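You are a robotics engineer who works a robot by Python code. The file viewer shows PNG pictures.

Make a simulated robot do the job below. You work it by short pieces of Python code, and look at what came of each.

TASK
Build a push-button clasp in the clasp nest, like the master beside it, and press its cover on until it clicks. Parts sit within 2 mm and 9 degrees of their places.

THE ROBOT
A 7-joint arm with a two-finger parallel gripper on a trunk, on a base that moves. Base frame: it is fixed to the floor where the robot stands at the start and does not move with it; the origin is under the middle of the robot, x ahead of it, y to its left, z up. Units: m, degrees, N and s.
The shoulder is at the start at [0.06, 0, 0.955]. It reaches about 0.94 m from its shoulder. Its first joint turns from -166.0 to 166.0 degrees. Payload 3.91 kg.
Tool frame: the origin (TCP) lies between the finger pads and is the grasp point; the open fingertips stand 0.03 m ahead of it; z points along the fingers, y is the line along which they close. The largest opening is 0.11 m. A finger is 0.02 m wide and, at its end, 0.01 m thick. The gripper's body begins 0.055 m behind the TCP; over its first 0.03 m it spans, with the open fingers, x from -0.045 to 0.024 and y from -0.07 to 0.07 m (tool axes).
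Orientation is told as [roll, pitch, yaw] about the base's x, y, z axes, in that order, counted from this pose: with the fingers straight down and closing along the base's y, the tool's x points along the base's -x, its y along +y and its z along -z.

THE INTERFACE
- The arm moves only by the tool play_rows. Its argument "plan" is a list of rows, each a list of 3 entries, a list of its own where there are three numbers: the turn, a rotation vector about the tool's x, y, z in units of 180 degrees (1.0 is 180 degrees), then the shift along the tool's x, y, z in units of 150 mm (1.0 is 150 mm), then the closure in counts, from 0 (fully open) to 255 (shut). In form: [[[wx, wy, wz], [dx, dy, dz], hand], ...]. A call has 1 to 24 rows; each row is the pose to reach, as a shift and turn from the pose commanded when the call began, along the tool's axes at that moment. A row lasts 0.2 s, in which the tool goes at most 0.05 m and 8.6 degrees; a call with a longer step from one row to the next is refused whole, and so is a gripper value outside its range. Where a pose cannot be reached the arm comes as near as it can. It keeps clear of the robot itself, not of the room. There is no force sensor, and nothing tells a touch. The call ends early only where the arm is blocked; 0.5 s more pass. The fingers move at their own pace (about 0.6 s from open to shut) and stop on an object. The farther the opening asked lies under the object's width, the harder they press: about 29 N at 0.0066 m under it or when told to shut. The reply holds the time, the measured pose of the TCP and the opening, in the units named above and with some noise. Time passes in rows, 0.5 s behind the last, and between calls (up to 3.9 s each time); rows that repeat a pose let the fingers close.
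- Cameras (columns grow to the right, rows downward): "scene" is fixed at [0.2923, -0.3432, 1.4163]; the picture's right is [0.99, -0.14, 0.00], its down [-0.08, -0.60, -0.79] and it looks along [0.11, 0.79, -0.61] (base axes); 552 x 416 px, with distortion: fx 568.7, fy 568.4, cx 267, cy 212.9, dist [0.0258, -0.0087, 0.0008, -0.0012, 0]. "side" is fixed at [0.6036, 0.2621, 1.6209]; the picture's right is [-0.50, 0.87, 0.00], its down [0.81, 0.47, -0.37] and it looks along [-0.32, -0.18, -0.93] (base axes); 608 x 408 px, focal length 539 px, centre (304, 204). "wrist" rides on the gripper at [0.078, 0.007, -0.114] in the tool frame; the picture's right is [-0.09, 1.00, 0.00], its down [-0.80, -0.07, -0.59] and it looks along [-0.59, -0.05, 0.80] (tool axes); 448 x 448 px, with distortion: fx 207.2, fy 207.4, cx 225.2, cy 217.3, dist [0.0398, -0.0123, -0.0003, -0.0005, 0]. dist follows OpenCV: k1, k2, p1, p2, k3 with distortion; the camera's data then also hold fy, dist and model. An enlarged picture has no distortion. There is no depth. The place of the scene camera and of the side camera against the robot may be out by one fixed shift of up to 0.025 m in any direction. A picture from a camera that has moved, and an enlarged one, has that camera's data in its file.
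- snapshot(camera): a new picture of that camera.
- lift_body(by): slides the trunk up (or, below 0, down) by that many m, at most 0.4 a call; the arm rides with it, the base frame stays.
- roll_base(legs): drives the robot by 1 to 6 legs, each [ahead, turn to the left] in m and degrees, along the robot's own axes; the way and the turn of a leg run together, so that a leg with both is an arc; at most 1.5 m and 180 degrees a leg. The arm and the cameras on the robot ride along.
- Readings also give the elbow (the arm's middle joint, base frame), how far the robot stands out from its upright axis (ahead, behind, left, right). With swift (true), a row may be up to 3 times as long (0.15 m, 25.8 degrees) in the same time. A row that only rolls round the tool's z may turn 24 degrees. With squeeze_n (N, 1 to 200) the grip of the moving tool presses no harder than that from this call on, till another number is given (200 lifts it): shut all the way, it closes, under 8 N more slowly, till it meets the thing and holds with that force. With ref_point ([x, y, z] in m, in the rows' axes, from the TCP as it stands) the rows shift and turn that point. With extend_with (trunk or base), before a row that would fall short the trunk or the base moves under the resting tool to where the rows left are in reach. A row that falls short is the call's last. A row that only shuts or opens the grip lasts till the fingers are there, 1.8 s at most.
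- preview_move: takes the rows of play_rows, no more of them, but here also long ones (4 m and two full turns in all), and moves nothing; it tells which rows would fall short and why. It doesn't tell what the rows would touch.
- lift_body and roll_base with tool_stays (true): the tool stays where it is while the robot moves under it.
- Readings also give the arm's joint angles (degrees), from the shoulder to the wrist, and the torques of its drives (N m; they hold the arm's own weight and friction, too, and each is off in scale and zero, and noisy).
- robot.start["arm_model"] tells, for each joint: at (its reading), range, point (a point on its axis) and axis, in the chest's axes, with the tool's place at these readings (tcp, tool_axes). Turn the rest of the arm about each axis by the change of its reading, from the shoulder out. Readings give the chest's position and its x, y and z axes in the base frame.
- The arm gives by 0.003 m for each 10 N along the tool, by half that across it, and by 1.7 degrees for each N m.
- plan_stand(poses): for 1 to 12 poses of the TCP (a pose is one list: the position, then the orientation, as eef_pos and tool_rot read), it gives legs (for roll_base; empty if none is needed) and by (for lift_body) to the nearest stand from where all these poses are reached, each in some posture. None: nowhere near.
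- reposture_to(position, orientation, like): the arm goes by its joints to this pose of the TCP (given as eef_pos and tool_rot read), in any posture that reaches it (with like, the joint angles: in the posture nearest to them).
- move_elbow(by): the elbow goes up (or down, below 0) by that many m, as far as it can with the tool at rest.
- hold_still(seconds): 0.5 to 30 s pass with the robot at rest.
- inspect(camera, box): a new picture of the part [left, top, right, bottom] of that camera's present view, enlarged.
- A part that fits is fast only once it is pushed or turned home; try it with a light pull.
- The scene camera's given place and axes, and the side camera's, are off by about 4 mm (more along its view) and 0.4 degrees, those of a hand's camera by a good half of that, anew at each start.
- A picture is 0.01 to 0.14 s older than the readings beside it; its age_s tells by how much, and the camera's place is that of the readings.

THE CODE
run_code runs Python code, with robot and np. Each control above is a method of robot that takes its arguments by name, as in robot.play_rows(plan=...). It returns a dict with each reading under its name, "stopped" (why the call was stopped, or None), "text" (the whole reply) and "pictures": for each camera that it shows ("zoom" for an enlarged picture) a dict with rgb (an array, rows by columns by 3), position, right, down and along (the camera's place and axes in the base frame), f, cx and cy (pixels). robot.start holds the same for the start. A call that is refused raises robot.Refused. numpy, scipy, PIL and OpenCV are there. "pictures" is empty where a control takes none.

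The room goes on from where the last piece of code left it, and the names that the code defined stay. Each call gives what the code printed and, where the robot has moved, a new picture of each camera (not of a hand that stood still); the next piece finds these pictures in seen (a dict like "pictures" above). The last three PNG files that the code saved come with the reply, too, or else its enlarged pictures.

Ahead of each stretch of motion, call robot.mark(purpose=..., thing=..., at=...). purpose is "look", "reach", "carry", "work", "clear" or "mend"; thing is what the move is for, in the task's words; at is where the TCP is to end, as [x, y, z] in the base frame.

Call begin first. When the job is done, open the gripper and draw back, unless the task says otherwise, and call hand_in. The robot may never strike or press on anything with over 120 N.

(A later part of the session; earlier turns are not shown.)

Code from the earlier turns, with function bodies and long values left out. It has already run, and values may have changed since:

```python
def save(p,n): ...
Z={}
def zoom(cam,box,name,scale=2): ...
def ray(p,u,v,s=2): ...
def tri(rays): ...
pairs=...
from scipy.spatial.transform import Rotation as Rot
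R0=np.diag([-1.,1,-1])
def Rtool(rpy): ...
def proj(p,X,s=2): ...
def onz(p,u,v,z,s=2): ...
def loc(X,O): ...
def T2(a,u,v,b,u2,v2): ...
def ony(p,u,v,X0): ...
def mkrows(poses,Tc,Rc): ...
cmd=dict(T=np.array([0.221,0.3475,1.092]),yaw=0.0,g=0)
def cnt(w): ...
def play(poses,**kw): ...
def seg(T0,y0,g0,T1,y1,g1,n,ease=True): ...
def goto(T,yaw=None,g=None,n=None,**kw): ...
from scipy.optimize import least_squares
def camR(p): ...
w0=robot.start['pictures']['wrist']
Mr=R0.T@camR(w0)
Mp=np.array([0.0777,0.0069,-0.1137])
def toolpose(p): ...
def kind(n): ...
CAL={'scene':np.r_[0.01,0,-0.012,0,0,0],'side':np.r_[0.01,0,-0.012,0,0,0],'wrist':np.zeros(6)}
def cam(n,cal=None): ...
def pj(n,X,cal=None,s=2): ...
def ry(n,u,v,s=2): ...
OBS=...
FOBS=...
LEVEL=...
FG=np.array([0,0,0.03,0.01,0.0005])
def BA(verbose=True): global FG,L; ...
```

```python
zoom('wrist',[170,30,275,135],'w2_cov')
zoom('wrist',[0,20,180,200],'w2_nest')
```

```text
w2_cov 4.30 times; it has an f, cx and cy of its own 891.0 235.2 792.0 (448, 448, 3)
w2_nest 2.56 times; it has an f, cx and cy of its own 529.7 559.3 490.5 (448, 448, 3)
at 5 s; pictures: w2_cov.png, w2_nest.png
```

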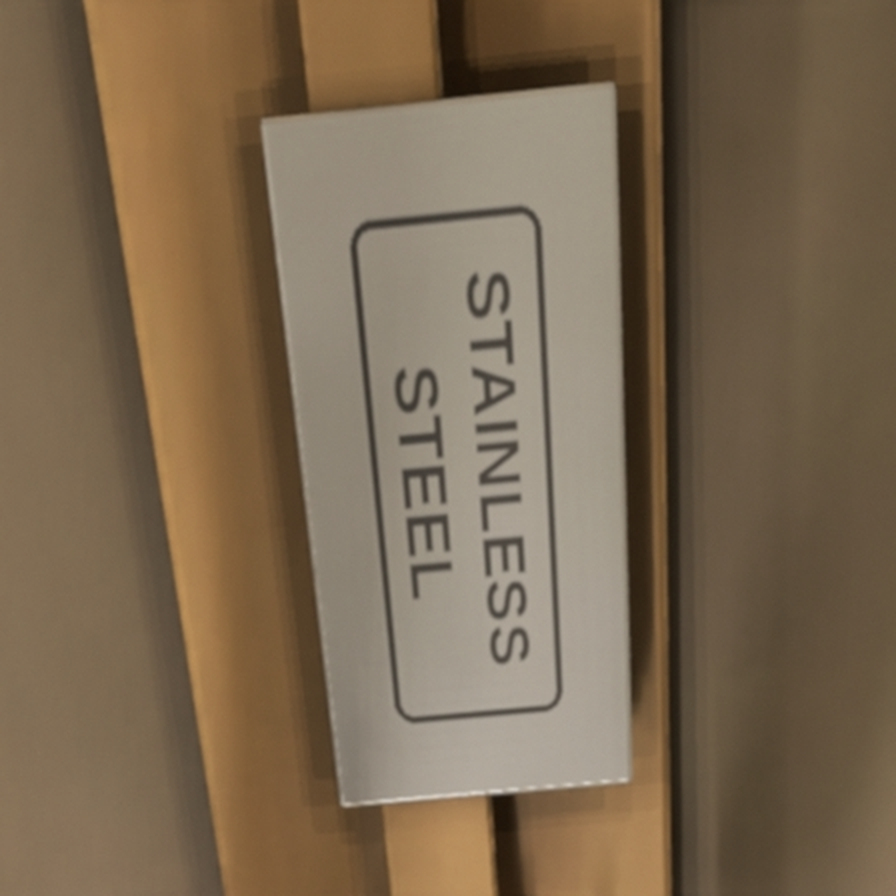

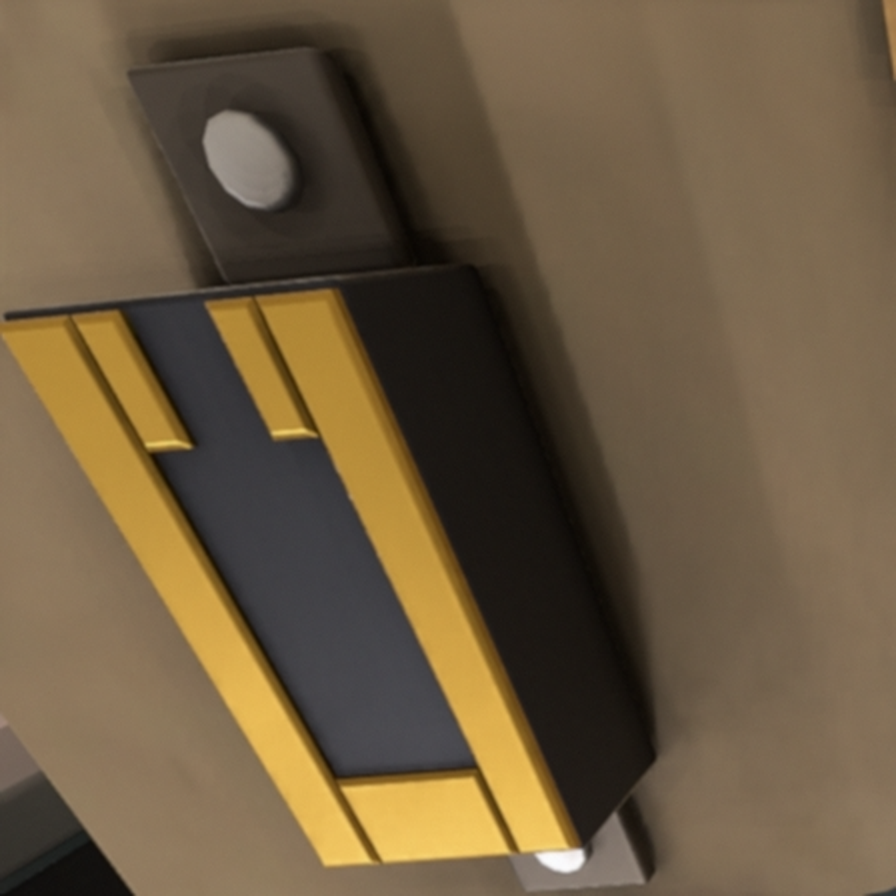

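```python
OBS=[o for o in OBS if not(o[0]=='rail-+' and o[1]=='w1_rail')]
OBS+=[('c-+','w2_cov',262,118,2),('c++','w2_cov',615,82,2),('c+-','w2_cov',632,782,2),('c--','w2_cov',341,807,2),
('n++','w2_nest',338,290,4),('n+-','w2_nest',576,850,4),('n--','w2_nest',324,866,3),('n-+','w2_nest',1,327,4),('bolt2','w2_nest',247,159,3),
('b--','w2',380,687,2),('b+-','w2',564,676,2),('b++','w2',548,303,2),('b-+','w2',335,320,2),('k2-+','w2',434,872,3)]
FOBS+=[('w2','w2',0.032,1,1,618,408,2),('w2','w2',0.032,1,-1,245,437,2),('c2','w2',0.032,-1,-1,402,450,2),('c2','w2',0.032,-1,1,650,428,2),('c2','w2',0.032,1,1,611,331,3)]
def stop(n): return n.split('_')[0]
DS={}
def tp(n,ds=None):
    ds=DS if ds is None else ds
    T,R=toolpose(Z[n]);d=ds.get(stop(n),np.zeros(6));return T+d[:3],Rot.from_rotvec(d[3:]).as_matrix()@R
def cam(n,cal=None,ds=None):
    cal=cal or CAL;p=Z[n];c=cal[kind(n)]
    if kind(n)=='wrist':
        T,Rt=tp(n,ds);R=Rt@Mr;o=T+Rt@Mp
        return o+R@c[:3],R@Rot.from_rotvec(c[3:]).as_matrix()
    return np.array(p['position'])+c[:3],camR(p)@Rot.from_rotvec(c[3:]).as_matrix()
def pjc(n,oR,X,s=2):
    o,R=oR;p=Z[n];Y=(np.atleast_2d(X)-o)@R
    return (np.c_[Y[:,0]/Y[:,2]*p['f']+p['cx'],Y[:,1]/Y[:,2]*p['f']+p['cy']]+0.5)*s-0.5
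def pj(n,X): return pjc(n,cam(n),X)
def BA(verbose=True):
    global FG,L
    names=sorted({o[0] for o in OBS});idx={k:i for i,k in enumerate(names)}
    stops=sorted({stop(o[1]) for o in OBS if o[1][0]=='w'});ns=len(stops);b=23+6*ns
    X0=np.array([tri([ry(o[1],o[2],o[3]) for o in OBS if o[0]==k])[0] for k in names])
    zn={o[1] for o in OBS}|{o[0] for o in FOBS}
    def unpack(x): return {'scene':x[:6],'side':x[6:12],'wrist':x[12:18]},x[18:23],{s:x[23+6*i:29+6*i] for i,s in enumerate(stops)},x[b:].reshape(-1,3)
    def res(x,det=False):
        cal,fg,ds,X=unpack(x);r=[];D=[];C={n:cam(n,cal,ds) for n in zn};TP={n:tp(n,ds) for n in {o[1] for o in FOBS}}
        for k,n,u,v,sg in OBS:
            e=pjc(n,C[n],X[idx[k]])[0]-[u,v];r+=list(e/sg);D.append((k,n,e))
        for n,wn,w,sx,sy,u,v,sg in FOBS:
            T,R=TP[wn];e=pjc(n,C[n],T+R@np.array([fg[0]+sx*fg[3],fg[1]+sy*(w/2+fg[4]),fg[2]]))[0]-[u,v];r+=list(e/sg);D.append((('f',sx,sy),n,e))
        for g in LEVEL:
            z=np.array([X[idx[k],2] for k in g]);r+=list((z-z.mean())/0.0002)
        for s in stops: r+=list(ds[s][:3]/0.0004)+list(ds[s][3:]/0.002)
        r+=list((cal['scene'][:3]-cal['side'][:3])/0.006)+list(cal['scene'][:3]/0.02)+list(cal['scene'][3:]/0.007)+list(cal['side'][3:]/0.007)+list(cal['wrist'][:3]/0.003)+list(cal['wrist'][3:]/0.004)
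        r+=list((fg-[0,0,0.03,0.01,0.0005])/[0.0005,0.0005,0.001,0.0005,0.0007])
        return D if det else np.array(r)
    s=least_squares(res,np.r_[CAL['scene'],CAL['side'],CAL['wrist'],FG,np.ravel([DS.get(s,np.zeros(6)) for s in stops]),X0.ravel()],x_scale=0.001,loss='soft_l1',max_nfev=15)
    cal,FG,ds,X=unpack(s.x);CAL.update(cal);DS.update(ds);L={k:X[idx[k]] for k in names}
    print('cost',s.cost,len(s.fun));print(CAL,'FG',FG);print(DS)
    for k,n,e in res(s.x,True):
        if np.abs(e).max()>3: print('big',k,n,e.round(1))
    if verbose:
        for k in names: print(k,L[k])
BA()
T,R=tp('w2');print('tool',T,'tip',T+R@FG[:3])
for g in 'bnc':
    c=np.mean([L[g+s] for s in('--','+-','++','-+')],0);d=L[g+'++']+L[g+'-+']-L[g+'--']-L[g+'+-'];print(g,c,np.degrees(np.arctan2(-d[0],d[1])))
```

```text
cost 26.73375512439037 289
{'scene': array([ 0.0106,  0.0071, -0.0112, -0.0057,  0.    ,  0.0005]), 'side': array([ 0.0102,  0.0022, -0.0102,  0.0029, -0.0012,  0.0006]), 'wrist': array([ 0.0005, -0.001 ,  0.0033, -0.0012,  0.0019, -0.0022])} FG [0.0001 0.     0.0297 0.0096 0.0009]
{'w': array([-0.    , -0.    ,  0.0001,  0.0002, -0.0003,  0.0004]), 'w1': array([-0.0001, -0.0008,  0.    , -0.0003,  0.0001, -0.0013]), 'w2': array([ 0.0001,  0.0008, -0.0001, -0.0001, -0.0001, -0.0002])}
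big n++ c_nest [4.2 1.6]
big n-- w1_nest [-3.3 -0.1]
big c-+ w1_rail [3.4 0.2]
big n++ w2_nest [-4.4 -1.6]
big n-+ w2_nest [-1.9 -5.3]
big k2-+ w2 [-0.4  8.4]
big ('f', 1, 1) c2 [-2.  -3.6]
b++ [0.5362 0.2156 0.8215]
b+- [0.5351 0.1741 0.8215]
b-+ [0.5165 0.216  0.8216]
b-- [0.5154 0.1747 0.8215]
bolt [0.4258 0.1946 0.8084]
bolt2 [0.4283 0.2906 0.8084]
c++ [0.5441 0.2847 0.8156]
c+- [0.543  0.2409 0.8156]
c-+ [0.5203 0.2853 0.8156]
c-- [0.5193 0.2415 0.8157]
k1-+ [0.5168 0.1086 0.8179]
k1-- [0.5164 0.0986 0.8179]
k2-+ [0.5177 0.1435 0.8179]
k2-- [0.5172 0.1337 0.8179]
m++ [0.436  0.1294 0.8407]
m+- [0.435  0.0858 0.8407]
m-+ [0.4123 0.1299 0.8407]
m-- [0.4113 0.0864 0.8407]
mb++ [0.446  0.1429 0.8323]
mb+- [0.4445 0.0718 0.8323]
mb-+ [0.4028 0.1439 0.8322]
mb-- [0.401  0.0726 0.8322]
mbf+- [0.4445 0.0717 0.8012]
n++ [0.4475 0.277  0.8336]
n+- [0.4456 0.2071 0.8337]
n-+ [0.4087 0.2779 0.8336]
n-- [0.4067 0.2082 0.8337]
rail++ [0.5329 0.3104 0.8148]
rail-+ [0.5245 0.3109 0.8146]
scr [0.5137 0.3073 0.8071]
tool [0.5248 0.1998 0.861 ] tip [0.5247 0.1998 0.8313]
b [0.5258 0.1951 0.8215] -1.431207591670664
n [0.4271 0.2425 0.8337] -1.568464773765927
c [0.5317 0.2631 0.8156] -1.422457081860251
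at 5 s; pictures: none, as the robot has not moved
```

```python
r=goto([0.5270,0.1995,0.8465],-91.6,n=2)
zoom('wrist',[170,125,280,235],'w3')
zoom('scene',[345,275,405,330],'c3')
def fingers(n,w):
    T,R=tp(n);return {(sx,sy):T+R@np.array([FG[0]+sx*FG[3],FG[1]+sy*(w/2+FG[4]),FG[2]]) for sx in(1,-1) for sy in(1,-1)}
print(tp('w3'))
for k,X in fingers('w3',0.032).items(): print(k,X,pj('c3',X),pj('w3',X))
for k in('b--','b+-','b++','b-+'): print(k,pj('c3',L[k]),pj('w3',L[k]))
```

```text
cmd [0.527  0.1995 0.8465] -91.6 | t 5.5 pos [0.5258, 0.2012, 0.8476] rot [-0.2, -0.1, -91.8] w 0.032 stopped None
  j [-15.6, 31.0, 10.1, 102.2, -7.0, 47.7, 120.8] tq [0.69, -16.85, 1.25, -7.58, 0.03, -0.21, -0.04]
w3 4.08 times; it has an f, cx and cy of its own 846.3 224.7 374.9 (448, 448, 3)
c3 7.59 times; it has an f, cx and cy of its own 4315.8 -542.8 -470.7 (417, 552, 3)
(array([0.5253, 0.2   , 0.8478]), array([[ 0.031 ,  0.9995, -0.0039],
       [ 0.9995, -0.031 , -0.0012],
       [-0.0013, -0.0039, -1.    ]]))
(1, 1) [0.5425 0.2091 0.8181] [[625.5818 271.4696]] [[618.4135 408.5308]]
(1, -1) [0.5086 0.2101 0.8182] [[273.0009 299.0847]] [[244.4205 437.8422]]
(-1, 1) [0.5419 0.19   0.8181] [[680.5057 419.8782]] [[623.4657 591.0377]]
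(-1, -1) [0.508  0.191  0.8182] [[321.4503 448.5778]] [[275.1795 616.4666]]
b-- [[453.0318 547.207 ]] [[372.9953 762.9732]]
b+- [[665.7582 528.403 ]] [[567.7446 749.5976]]
b++ [[545.0689 203.0725]] [[544.1153 363.9552]]
b-+ [[340.864  220.5156]] [[316.7421 384.4278]]
at 6 s; pictures: scene, wrist, side, w3.png, c3.png
```

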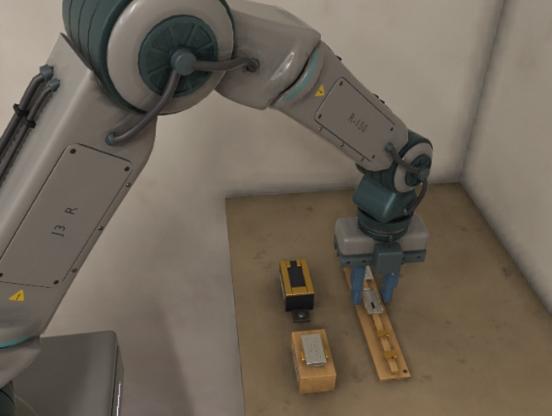

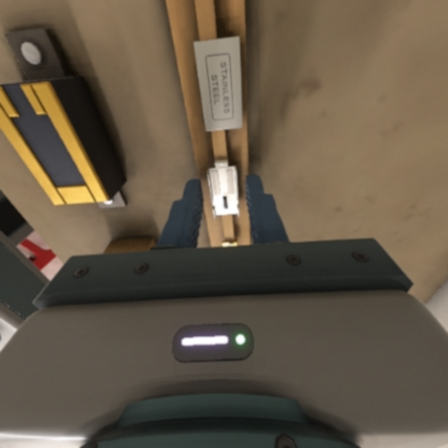

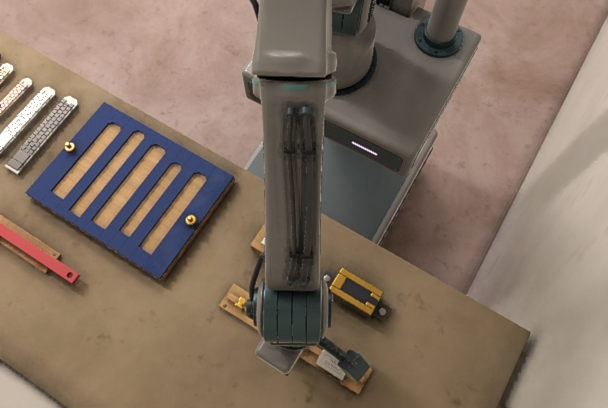

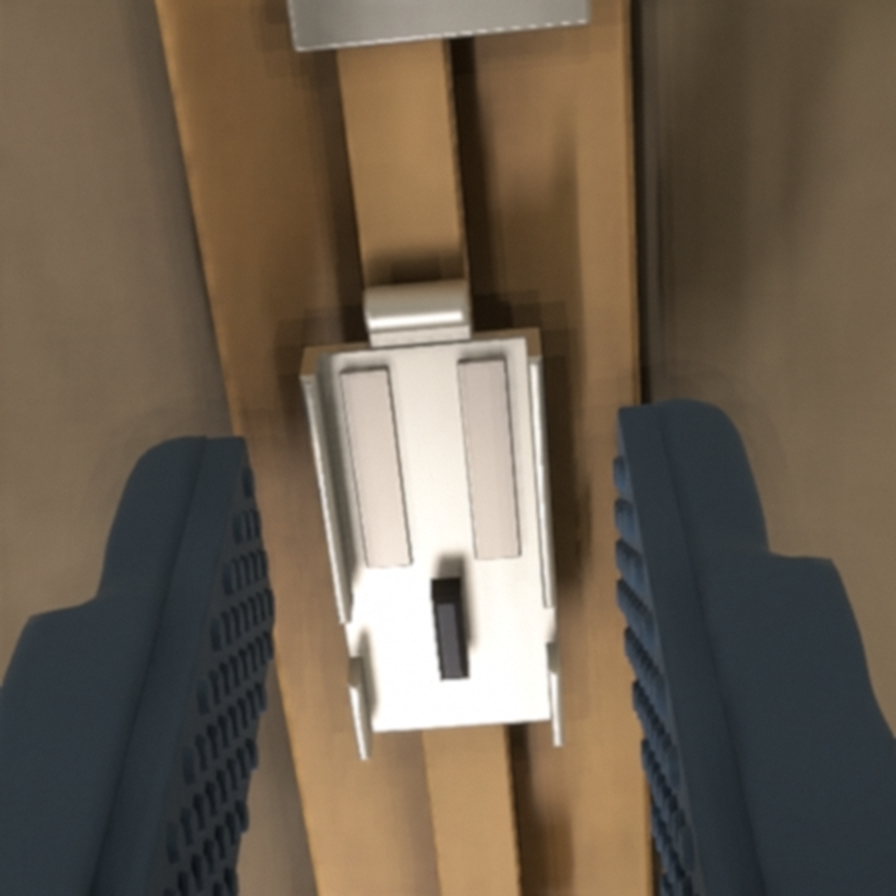

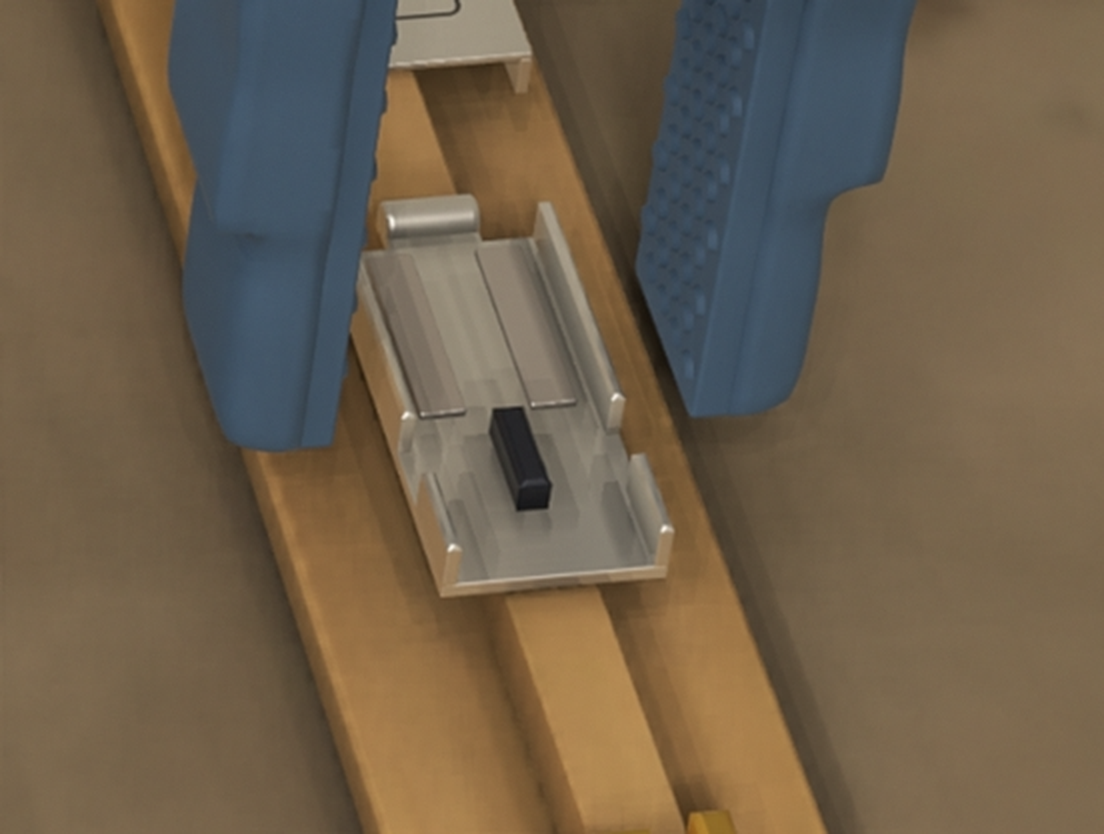

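```python
def locate(wn,obs,fobs,w,add=True):
    s=stop(wn)
    def res(d):
        ds={s:d};r=list(d[:3]/0.0008)+list(d[3:]/0.002)
        for k,n,u,v,sg in obs: r+=list((pjc(n,cam(n,None,ds),L[k])[0]-[u,v])/sg)
        T,R=tp(wn,ds)
        for n,sx,sy,u,v,sg in fobs: r+=list((pj(n,T+R@np.array([FG[0]+sx*FG[3],FG[1]+sy*(w/2+FG[4]),FG[2]]))[0]-[u,v])/sg)
        return np.array(r)
    q=least_squares(res,np.zeros(6),x_scale=0.001);DS[s]=q.x;T,R=tp(wn)
    print('d',q.x,'res',q.fun[6:].round(1));print('tool',T,'tip',T+R@FG[:3],'rpy',Rot.from_matrix(R@R0.T).as_euler('xyz',degrees=True).round(2),'err vs cmd',T-cmd['T'])
    if add:
        OBS.extend(obs);FOBS.extend([(n,wn,w,sx,sy,u,v,sg) for n,sx,sy,u,v,sg in fobs])
    return T,R
T,R=locate('w3',[('b--','w3',366,757,2),('b+-','w3',558,744,2),('b++','w3',534,358,2),('b-+','w3',307,378,2),('c--','w3',296,52,2),('c+-','w3',589,22,2)],[('c3',-1,-1,331,445,2),('c3',-1,1,690,415,2),('c3',1,1,637,268,3)],0.032)
```

```text
d [ 0.0008 -0.0003  0.0007  0.0001 -0.0003 -0.0002] res [-0.4 -0.1  0.7 -0.3  0.1 -0.   0.4  0.2 -0.4 -0.3  0.2  0.7  0.2 -0.1  0.4  0.5 -0.4 -0.2]
tool [0.5261 0.1997 0.8486] tip [0.526  0.1997 0.8189] rpy [ -0.21  -0.07 -91.79] err vs cmd [-0.0009  0.0002  0.0021]
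at 6 s; pictures: none, as the robot has not moved
```

```python
Tn=[0.5268,0.1995,0.8451]
r=play([(Tn,-91.4,cmd['g']),(Tn,-91.4,255)],squeeze_n=14)
zoom('wrist',[170,125,280,235],'w4')
zoom('scene',[345,275,405,330],'c4')
```

```text
cmd [0.5268 0.1995 0.8451] -91.4 | t 6.8 pos [0.5257, 0.1991, 0.846] rot [-0.1, -0.1, -91.1] w 0.0208 stopped None
  j [-15.5, 31.1, 10.2, 102.4, -7.2, 47.4, 120.3] tq [0.21, -17.1, 1.24, -7.62, 0.01, -0.12, 0.05]
w4 4.08 times; it has an f, cx and cy of its own 846.3 224.7 374.9 (448, 448, 3)
c4 7.59 times; it has an f, cx and cy of its own 4315.8 -542.8 -470.7 (417, 552, 3)
at 7 s; pictures: scene, wrist, side, w4.png, c4.png
```

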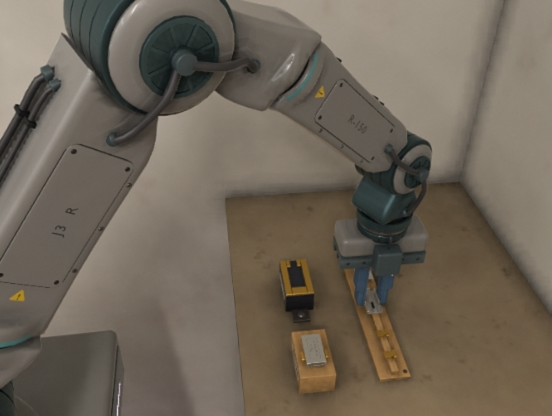

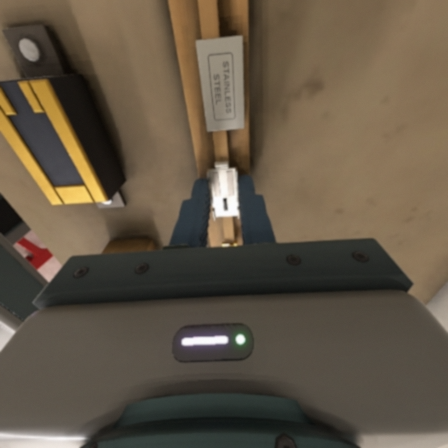

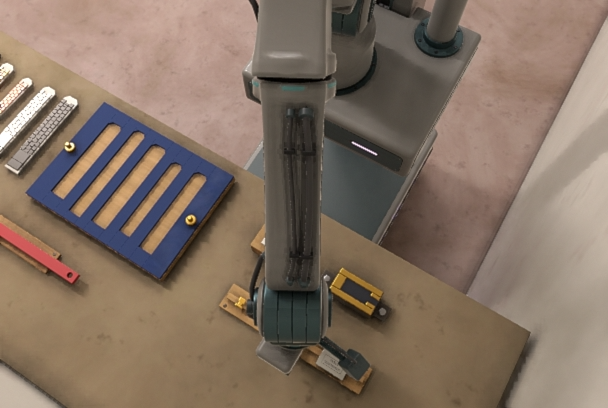

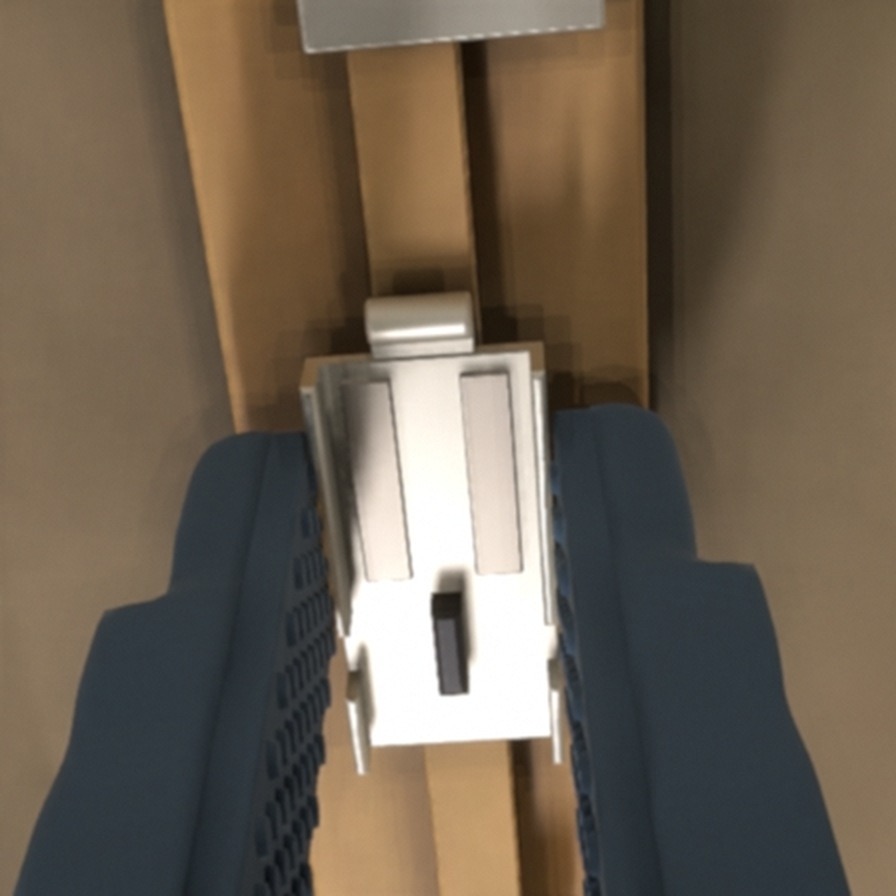

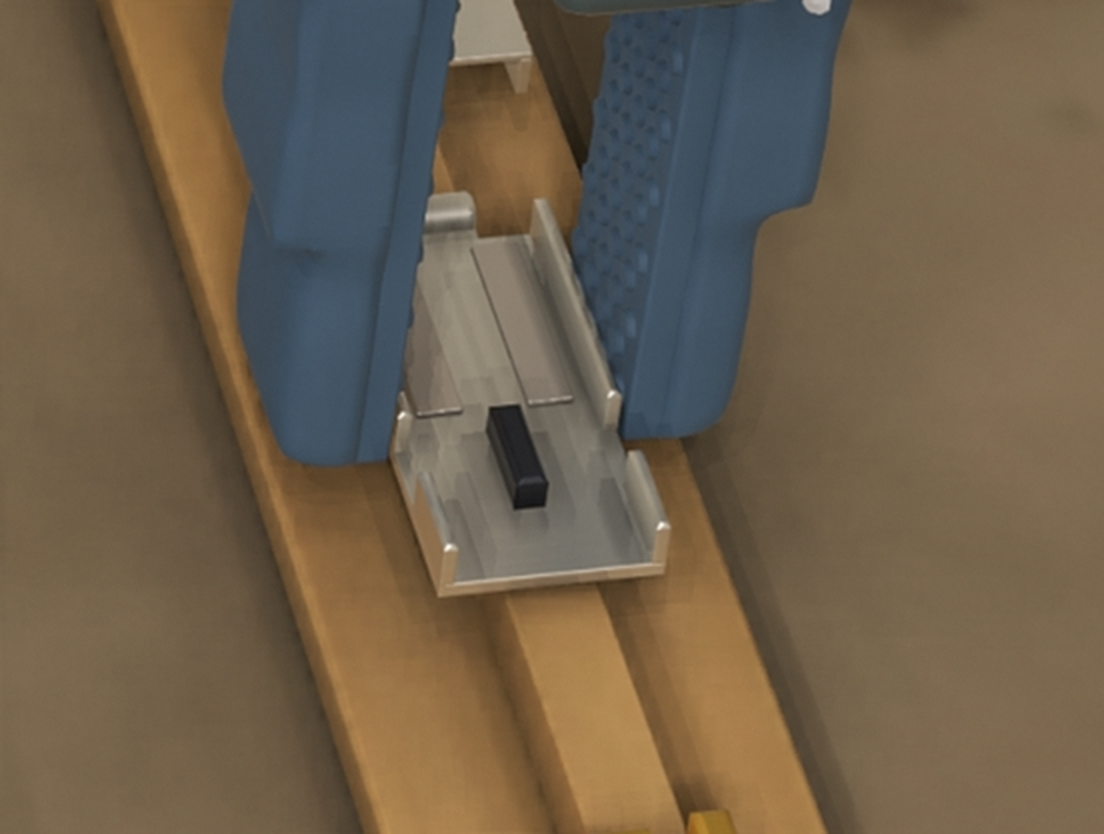

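```python
def arc(T1,y1,ztop,n,g=None,up=0.012,down=0.010):
    "lift, travel and descend as one curve"
    T0=cmd['T'].copy();T1=np.array(T1,float);y0=cmd['yaw'];g0=cmd['g'];g1=g0 if g is None else g
    out=[(T0+[0,0,up],y0,g0)]
    for i in range(1,n+1):
        s=i/n;e=0.4*s+0.6*(3*s*s-2*s**3)
        T=T0*(1-e)+T1*e
        za=T0[2]+up;zb=T1[2]+down
        b=min(1,np.sin(np.pi*min(s,1))*1.6)
        T[2]=(za*(1-s)+zb*s)*(1-b)+ztop*b
        out.append((T,y0*(1-s)+y1*s,g0*(1-s)+g1*s))
    out.append((T1,y1,g1));return out
robot.mark(purpose='carry',thing='clasp body',at=[0.4273,0.247,0.864])
pl=arc([0.4275,0.2468,0.868],-91.6,0.885,5,up=0.014)
for p in pl:print(p)
r=play(pl)
zoom('wrist',[165,115,285,235],'w5')
zoom('scene',[270,250,325,305],'c5')
```

```text
(array([0.5268, 0.1995, 0.8591]), -91.4, 255)
(array([0.5127, 0.2062, 0.8837]), -91.44, 255.0)
(array([0.4899, 0.2171, 0.885 ]), -91.48, 255.0)
(array([0.4644, 0.2292, 0.885 ]), -91.52, 255.0)
(array([0.4416, 0.2401, 0.8844]), -91.56, 255.0)
(array([0.4275, 0.2468, 0.878 ]), -91.6, 255.0)
(array([0.4275, 0.2468, 0.868 ]), -91.6, 255)
cmd [0.4275 0.2468 0.868 ] -91.6 | t 8.6 pos [0.4268, 0.2467, 0.867] rot [-0.2, -0.1, -91.8] w 0.0204 stopped None
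  j [-22.2, 21.5, 13.8, 114.7, -7.2, 44.7, 132.0] tq [1.07, -14.97, 1.4, -7.24, 0.08, -0.19, -0.03]
w5 3.74 times; it has an f, cx and cy of its own 775.9 224.5 380.5 (448, 448, 3)
c5 7.59 times; it has an f, cx and cy of its own 4315.8 44.3 -281.6 (417, 552, 3)
at 9 s; pictures: scene, wrist, side, w5.png, c5.png
```

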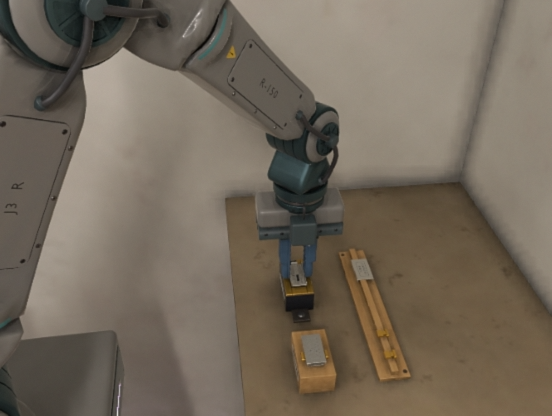

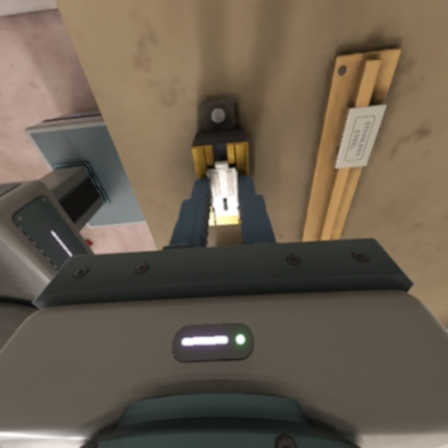

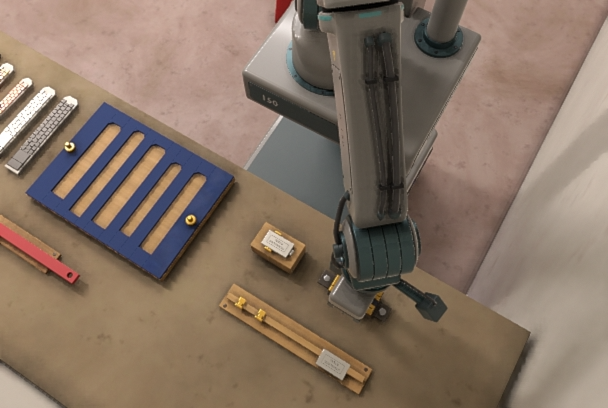

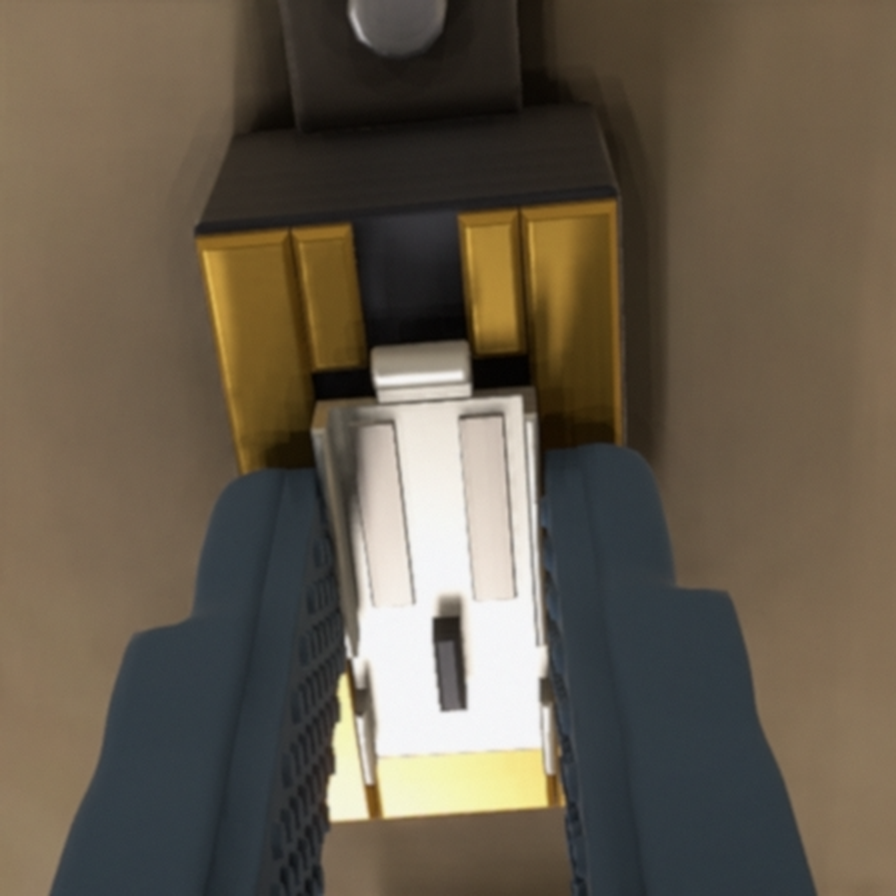

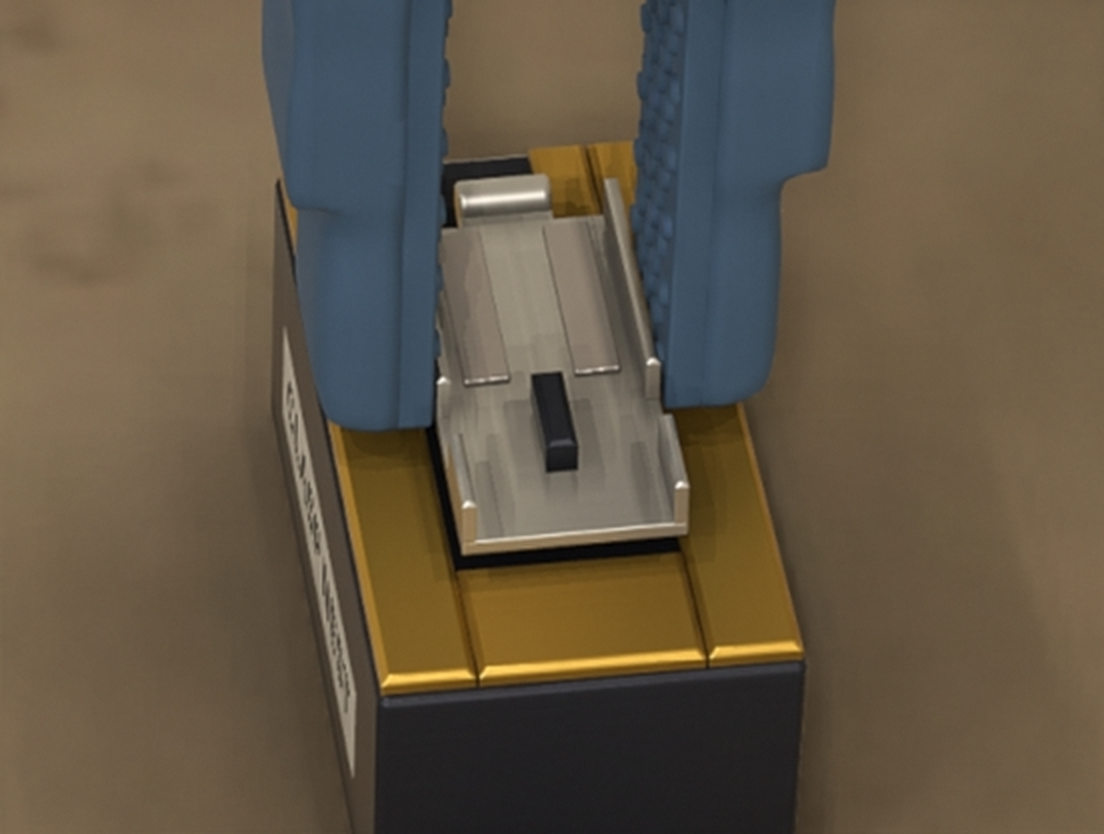

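```python
def pose_pts(q,M): return q[:3]+np.array(M,float)*0.001@Rot.from_euler('xyz',q[3:]).as_matrix().T
def fit(obs,q0,sig=(1,1,1,0.02,0.02,1),show=True):
    def res(q):
        r=list((q-q0)/np.array(sig))
        for n,m,u,v in obs: r+=list((pj(n,pose_pts(q,[m]))[0]-[u,v])/2)
        return np.array(r)
    s=least_squares(res,q0,x_scale=0.001,loss='soft_l1')
    if show: print('fit',s.x[:3].round(5).tolist(),np.degrees(s.x[3:]).round(2),'res px',(s.fun[6:]*2).round(0).reshape(-1,2).tolist())
    return s.x
zc=-0.6
NOBS=[('s_nest',(-19.4,-34.9,zc),440,101),('s_nest',(19.4,-34.9,zc),272,385),('s_nest',(19.4,34.9,zc),808,703),('s_nest',(-19.4,34.9,zc),970,413),
('s_nest',(-10.6,-34.9,zc),403,166),('s_nest',(10.6,-34.9,zc),313,318),('s_nest',(-10.6,34.9,zc),936,476),('s_nest',(10.6,34.9,zc),843,634),
('s_nest',(10.6,-21.3,zc),416,376),('s_nest',(-10.6,-21.3,-1.5),504,227),('s_nest',(-10.6,21.3,-1.5),829,417),('s_nest',(10.6,21.3,zc),739,571),('s_nest',(5.1,21.3,zc),763,532),('s_nest',(-5.1,21.3,-1.5),806,456),
('c5',(-10.6,-34.9,zc),478,684),('c5',(10.6,-34.9,zc),708,664),('c5',(-19.4,-34.9,zc),381,690),('c5',(19.4,-34.9,zc),801,657),('c5',(-10.6,-21.3,-0.3),458,570),('c5',(10.6,-21.3,-0.3),683,551),
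('c_nest',(-10.6,21.3,-1.5),411,170),('c_nest',(-5.1,21.3,-1.5),448,167),('c_nest',(5.1,21.3,-1.5),524,161),('c_nest',(10.6,21.3,-1.5),564,157)]
qn=fit(NOBS,np.r_[0.4271,0.2425,0.834,0,0,np.radians(-1.5)],sig=(1,1,1,0.002,0.002,1))
def locate2(wn,mobs,fobs,w):
    s=stop(wn)
    def res(d):
        ds={s:d};r=list(d[:3]/0.0008)+list(d[3:]/0.002)
        for n,X,u,v in mobs: r+=list((pjc(n,cam(n,None,ds),X)[0]-[u,v])/2)
        T,R=tp(wn,ds)
        for n,sx,sy,u,v in fobs: r+=list((pj(n,T+R@np.array([FG[0]+sx*FG[3],FG[1]+sy*(w/2+FG[4]),FG[2]]))[0]-[u,v])/2)
        return np.array(r)
    q=least_squares(res,np.zeros(6),x_scale=0.001,loss='soft_l1');DS[s]=q.x;T,R=tp(wn)
    print('d',q.x,'res px',(2*q.fun[6:]).round(0).reshape(-1,2).tolist());print('tool',T,'tip',T+R@FG[:3],'rpy',Rot.from_matrix(R@R0.T).as_euler('xyz',degrees=True).round(2),'err vs cmd',T-cmd['T'])
    return T,R
N=lambda *m: pose_pts(qn,[m])[0]
T,R=locate2('w5',[('w5',N(-10.6,34.9,zc),292,231),('w5',N(10.6,34.9,zc),521,209),('w5',N(-19.4,34.9,zc),198,240),('w5',N(19.4,34.9,zc),615,202),('w5',N(-5.1,34.9,zc),352,226),('w5',N(5.1,34.9,zc),459,215),
('w5',N(-10.6,21.3,zc),313,371),('w5',N(-5.1,21.3,zc),367,367),('w5',N(5.1,21.3,zc),473,357),('w5',N(10.6,21.3,zc),527,353),('w5',N(-10.6,-34.9,zc),375,817),('w5',N(10.6,-34.9,zc),556,806)],[('c5',-1,-1,432,427),('c5',-1,1,665,408)],0.0206)
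# body model: origin at centre of wall tops
BOB0=[('s_body',(-9.85,-20.8,0),385,93),('s_body',(9.85,-20.8,0),219,359),('s_body',(9.85,20.8,0),773,713),('s_body',(-9.85,20.8,0),940,436),('c_body',(-9.85,-20.8,0),470,628),('c_body',(9.85,-20.8,0),795,599),('c_body',(9.85,20.8,0),609,101),('c_body',(-9.85,20.8,0),297,127),('c_body',(-10.45,-21,-6.5),450,704),('c_body',(10.45,-21,-6.5),794,672)]
qb0=fit(BOB0,np.r_[0.5258,0.1951,0.8215,0,0,np.radians(-1.5)],sig=(1,1,1,0.002,0.002,1))
qb=fit([('c5',(-9.85,-20.8,0),468,505),('c5',(9.85,-20.8,0),682,484),('c5',(9.85,20.8,0),611,180),('c5',(-10.45,-21,-6.5),462,555),('c5',(10.45,-21,-6.5),687,533),('w5',(-9.85,-20.8,0),370,783),('w5',(9.85,-20.8,0),551,773),('w5',(9.85,20.8,0),530,418),('w5',(-9.85,20.8,0),318,432),('w5',(-10.45,21,-6.5),318,401),('w5',(10.45,21,-6.5),534,387)],np.r_[0.427,0.2425,0.843,0,0,np.radians(-1.5)])
print('body-nest mm',(qb-qn)[:3]*1000,np.degrees(qb-qn)[3:])
```

```text
fit [0.42702, 0.24262, 0.83408] [ 0.17  0.   -1.39] res px [[1.0, 1.0], [-0.0, -2.0], [-1.0, -1.0], [1.0, -2.0], [0.0, -1.0], [-2.0, 1.0], [-2.0, 0.0], [2.0, 2.0], [-3.0, 3.0], [1.0, -1.0], [-0.0, -1.0], [0.0, 2.0], [-0.0, -0.0], [-1.0, 1.0], [0.0, -3.0], [-1.0, -3.0], [2.0, -1.0], [1.0, -4.0], [-2.0, 2.0], [-1.0, 2.0], [-4.0, 1.0], [0.0, 1.0], [-0.0, 1.0], [1.0, 1.0]]
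d [-0.0004  0.0016  0.0012  0.0007  0.      0.0015] res px [[-1.0, 0.0], [-1.0, 2.0], [-1.0, -0.0], [1.0, 0.0], [-2.0, 0.0], [1.0, 1.0], [-1.0, -0.0], [1.0, -1.0], [-1.0, 0.0], [2.0, -1.0], [4.0, -0.0], [0.0, -1.0], [-2.0, 0.0], [2.0, 1.0]]
tool [0.4275 0.2458 0.8676] tip [0.4274 0.2458 0.8379] rpy [ -0.13  -0.12 -91.62] err vs cmd [-0.     -0.001  -0.0004]
fit [0.52588, 0.1952, 0.82146] [-0.05 -0.   -1.39] res px [[-0.0, -2.0], [0.0, -0.0], [6.0, -2.0], [1.0, 1.0], [1.0, -0.0], [1.0, -0.0], [1.0, -1.0], [1.0, -1.0], [0.0, 2.0], [-1.0, 3.0]]
fit [0.4272, 0.24111, 0.84363] [ 0.08 -0.95 -1.71] res px [[1.0, -1.0], [-0.0, 0.0], [-1.0, -2.0], [1.0, 1.0], [-0.0, 2.0], [-1.0, 1.0], [-1.0, 1.0], [-0.0, -1.0], [1.0, -0.0], [-0.0, 0.0], [0.0, -1.0]]
body-nest mm [ 0.1864 -1.5123  9.5487] [-0.0919 -0.9489 -0.3236]
at 9 s; pictures: none, as the robot has not moved
```

```python
r=play([(cmd['T']+[-0.0002,0.0015,-0.0022],-91.35,255)])
zoom('wrist',[165,115,285,235],'w6')
zoom('scene',[270,250,325,305],'c6')
```

```text
cmd [0.4273 0.2483 0.8658] -91.35 | t 9.3 pos [0.4259, 0.248, 0.8657] rot [-0.1, -0.1, -91.2] w 0.0204 stopped None
  j [-22.4, 21.6, 13.9, 114.8, -7.3, 44.5, 131.8] tq [0.52, -13.86, 1.47, -7.15, 0.09, -0.22, 0.01]
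w6 3.74 times; it has an f, cx and cy of its own 775.9 224.5 380.5 (448, 448, 3)
c6 7.59 times; it has an f, cx and cy of its own 4315.8 44.3 -281.6 (417, 552, 3)
at 9 s; pictures: scene, wrist, side, w6.png, c6.png
```

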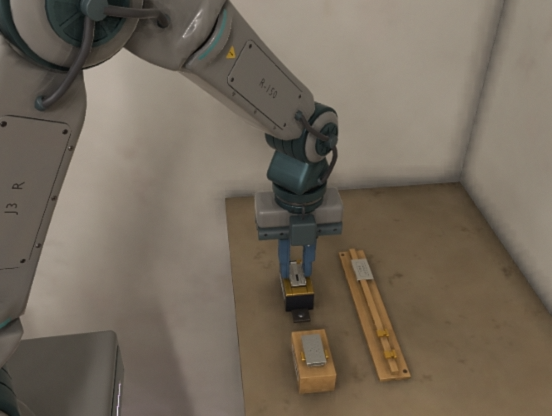

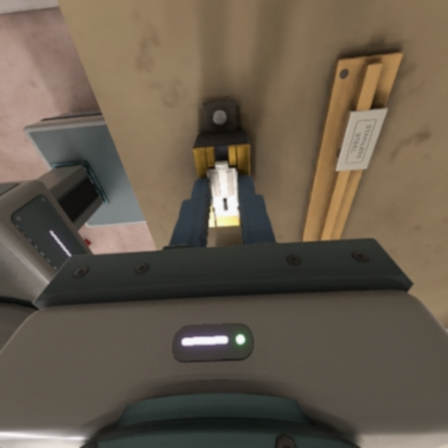

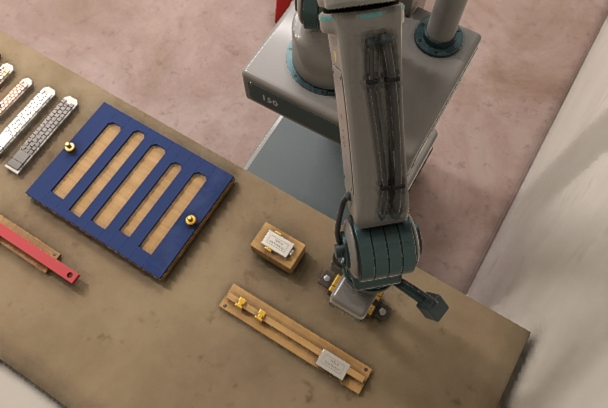

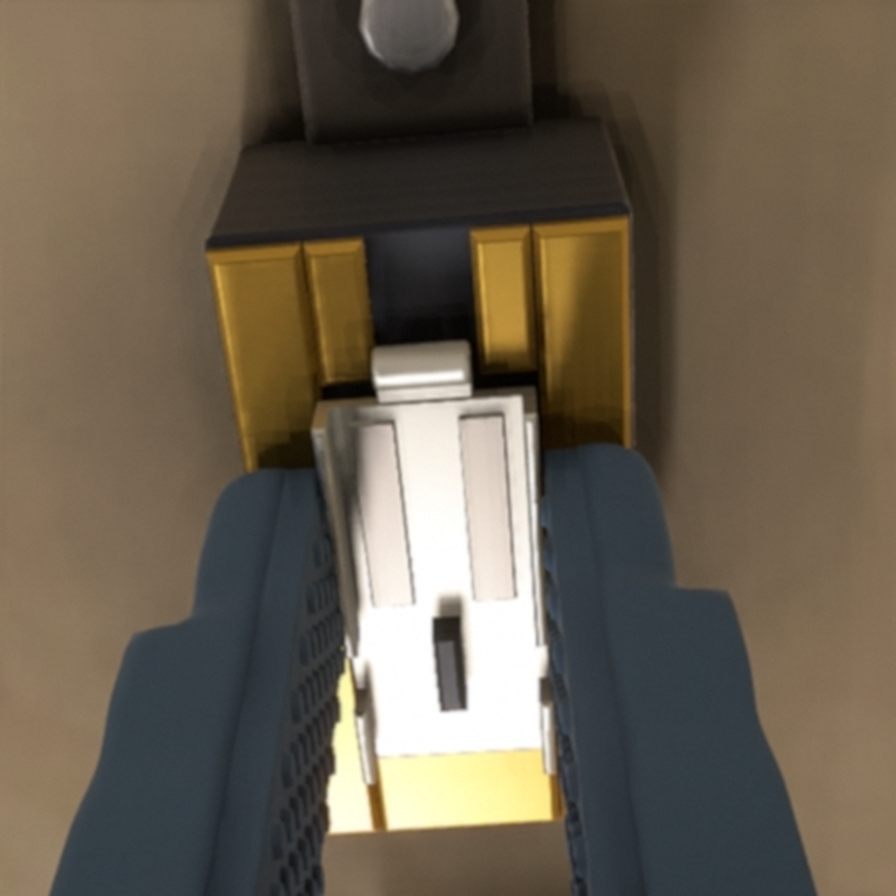

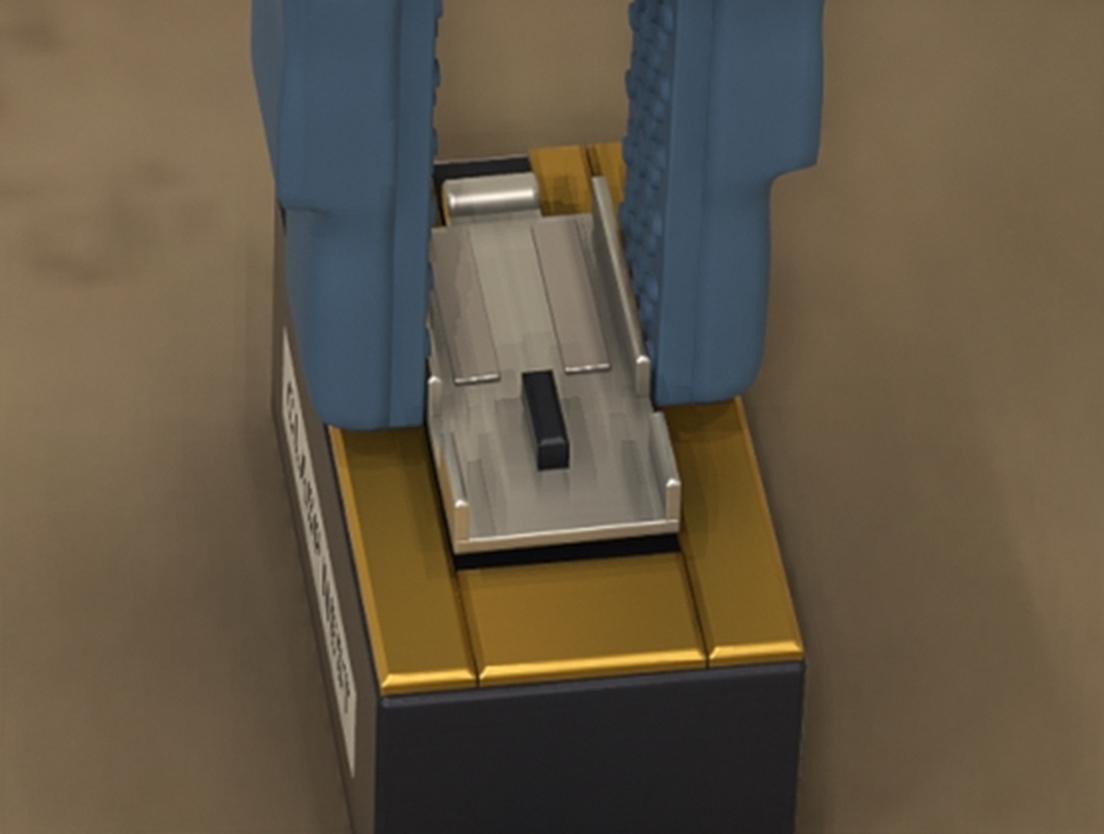

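```python
T,R=locate2('w6',[('w6',N(-10.6,34.9,zc),303,245),('w6',N(10.6,34.9,zc),533,227),('w6',N(-19.4,34.9,zc),208,253),('w6',N(19.4,34.9,zc),628,218),('w6',N(-5.1,34.9,zc),364,240),('w6',N(5.1,34.9,zc),471,232),
('w6',N(-10.6,21.3,zc),321,386),('w6',N(10.6,21.3,zc),537,370),('w6',N(5.1,21.3,zc),482,374),('w6',N(-10.6,-34.9,zc),380,829),('w6',N(10.6,-34.9,zc),560,820)],[('c6',-1,-1,422,425),('c6',-1,1,655,405)],0.0206)
WB=[((-9.85,-20.8,0),370,783),((9.85,-20.8,0),551,773),((9.85,20.8,0),530,418),((-9.85,20.8,0),318,432),((-10.45,21,-6.5),318,401),((10.45,21,-6.5),534,387)]
qb=fit([('c6',(-9.85,-20.8,0),460,504),('c6',(9.85,-20.8,0),673,482),('c6',(9.85,20.8,0),600,178),('c6',(-10.45,-21,-6.5),454,554),('c6',(10.45,-21,-6.5),679,531)]+[('w6',)+o for o in WB],np.r_[0.427,0.2425,0.843,0,0,np.radians(-1.5)])
print('body-nest mm',(qb-qn)[:3]*1000,np.degrees(qb-qn)[3:])
```

```text
d [ 0.0003  0.0012  0.0005  0.0005 -0.0001  0.0008] res px [[-0.0, 1.0], [-1.0, 1.0], [1.0, 0.0], [-0.0, 2.0], [-2.0, 1.0], [1.0, 0.0], [1.0, -1.0], [1.0, -2.0], [-0.0, -1.0], [2.0, 0.0], [-0.0, -2.0], [-1.0, 1.0], [3.0, 1.0]]
tool [0.4268 0.247  0.8668] tip [0.4268 0.247  0.8371] rpy [ -0.14   0.   -91.09] err vs cmd [-0.0005 -0.0013  0.001 ]
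fit [0.42656, 0.24235, 0.84273] [ 0.21 -0.91 -1.27] res px [[2.0, -1.0], [0.0, 0.0], [-1.0, -1.0], [1.0, 1.0], [-1.0, 2.0], [-1.0, 1.0], [-2.0, 1.0], [-0.0, -1.0], [1.0, -0.0], [0.0, 0.0], [0.0, -1.0]]
body-nest mm [-0.4603 -0.2745  8.6461] [ 0.0383 -0.9052  0.1233]
at 9 s; pictures: none, as the robot has not moved
```

```python
r=play([(cmd['T']+[0.0004,0.00025,-0.0015],-91.4,255),(cmd['T']+[0.0004,0.00025,-0.003],-91.4,255)])
zoom('wrist',[165,115,285,235],'w7')
zoom('scene',[270,250,325,305],'c7')
```

```text
cmd [0.4277 0.2485 0.8628] -91.4 | t 9.9 pos [0.4268, 0.2481, 0.8642] rot [-0.1, -0.1, -91.2] w 0.0204 stopped None
  j [-22.5, 22.0, 13.9, 114.7, -7.4, 44.3, 131.9] tq [1.73, -13.62, 1.22, -6.74, -0.03, -0.53, -0.01]
w7 3.74 times; it has an f, cx and cy of its own 775.9 224.5 380.5 (448, 448, 3)
c7 7.59 times; it has an f, cx and cy of its own 4315.8 44.3 -281.6 (417, 552, 3)
at 10 s; pictures: scene, wrist, side, w7.png, c7.png
```

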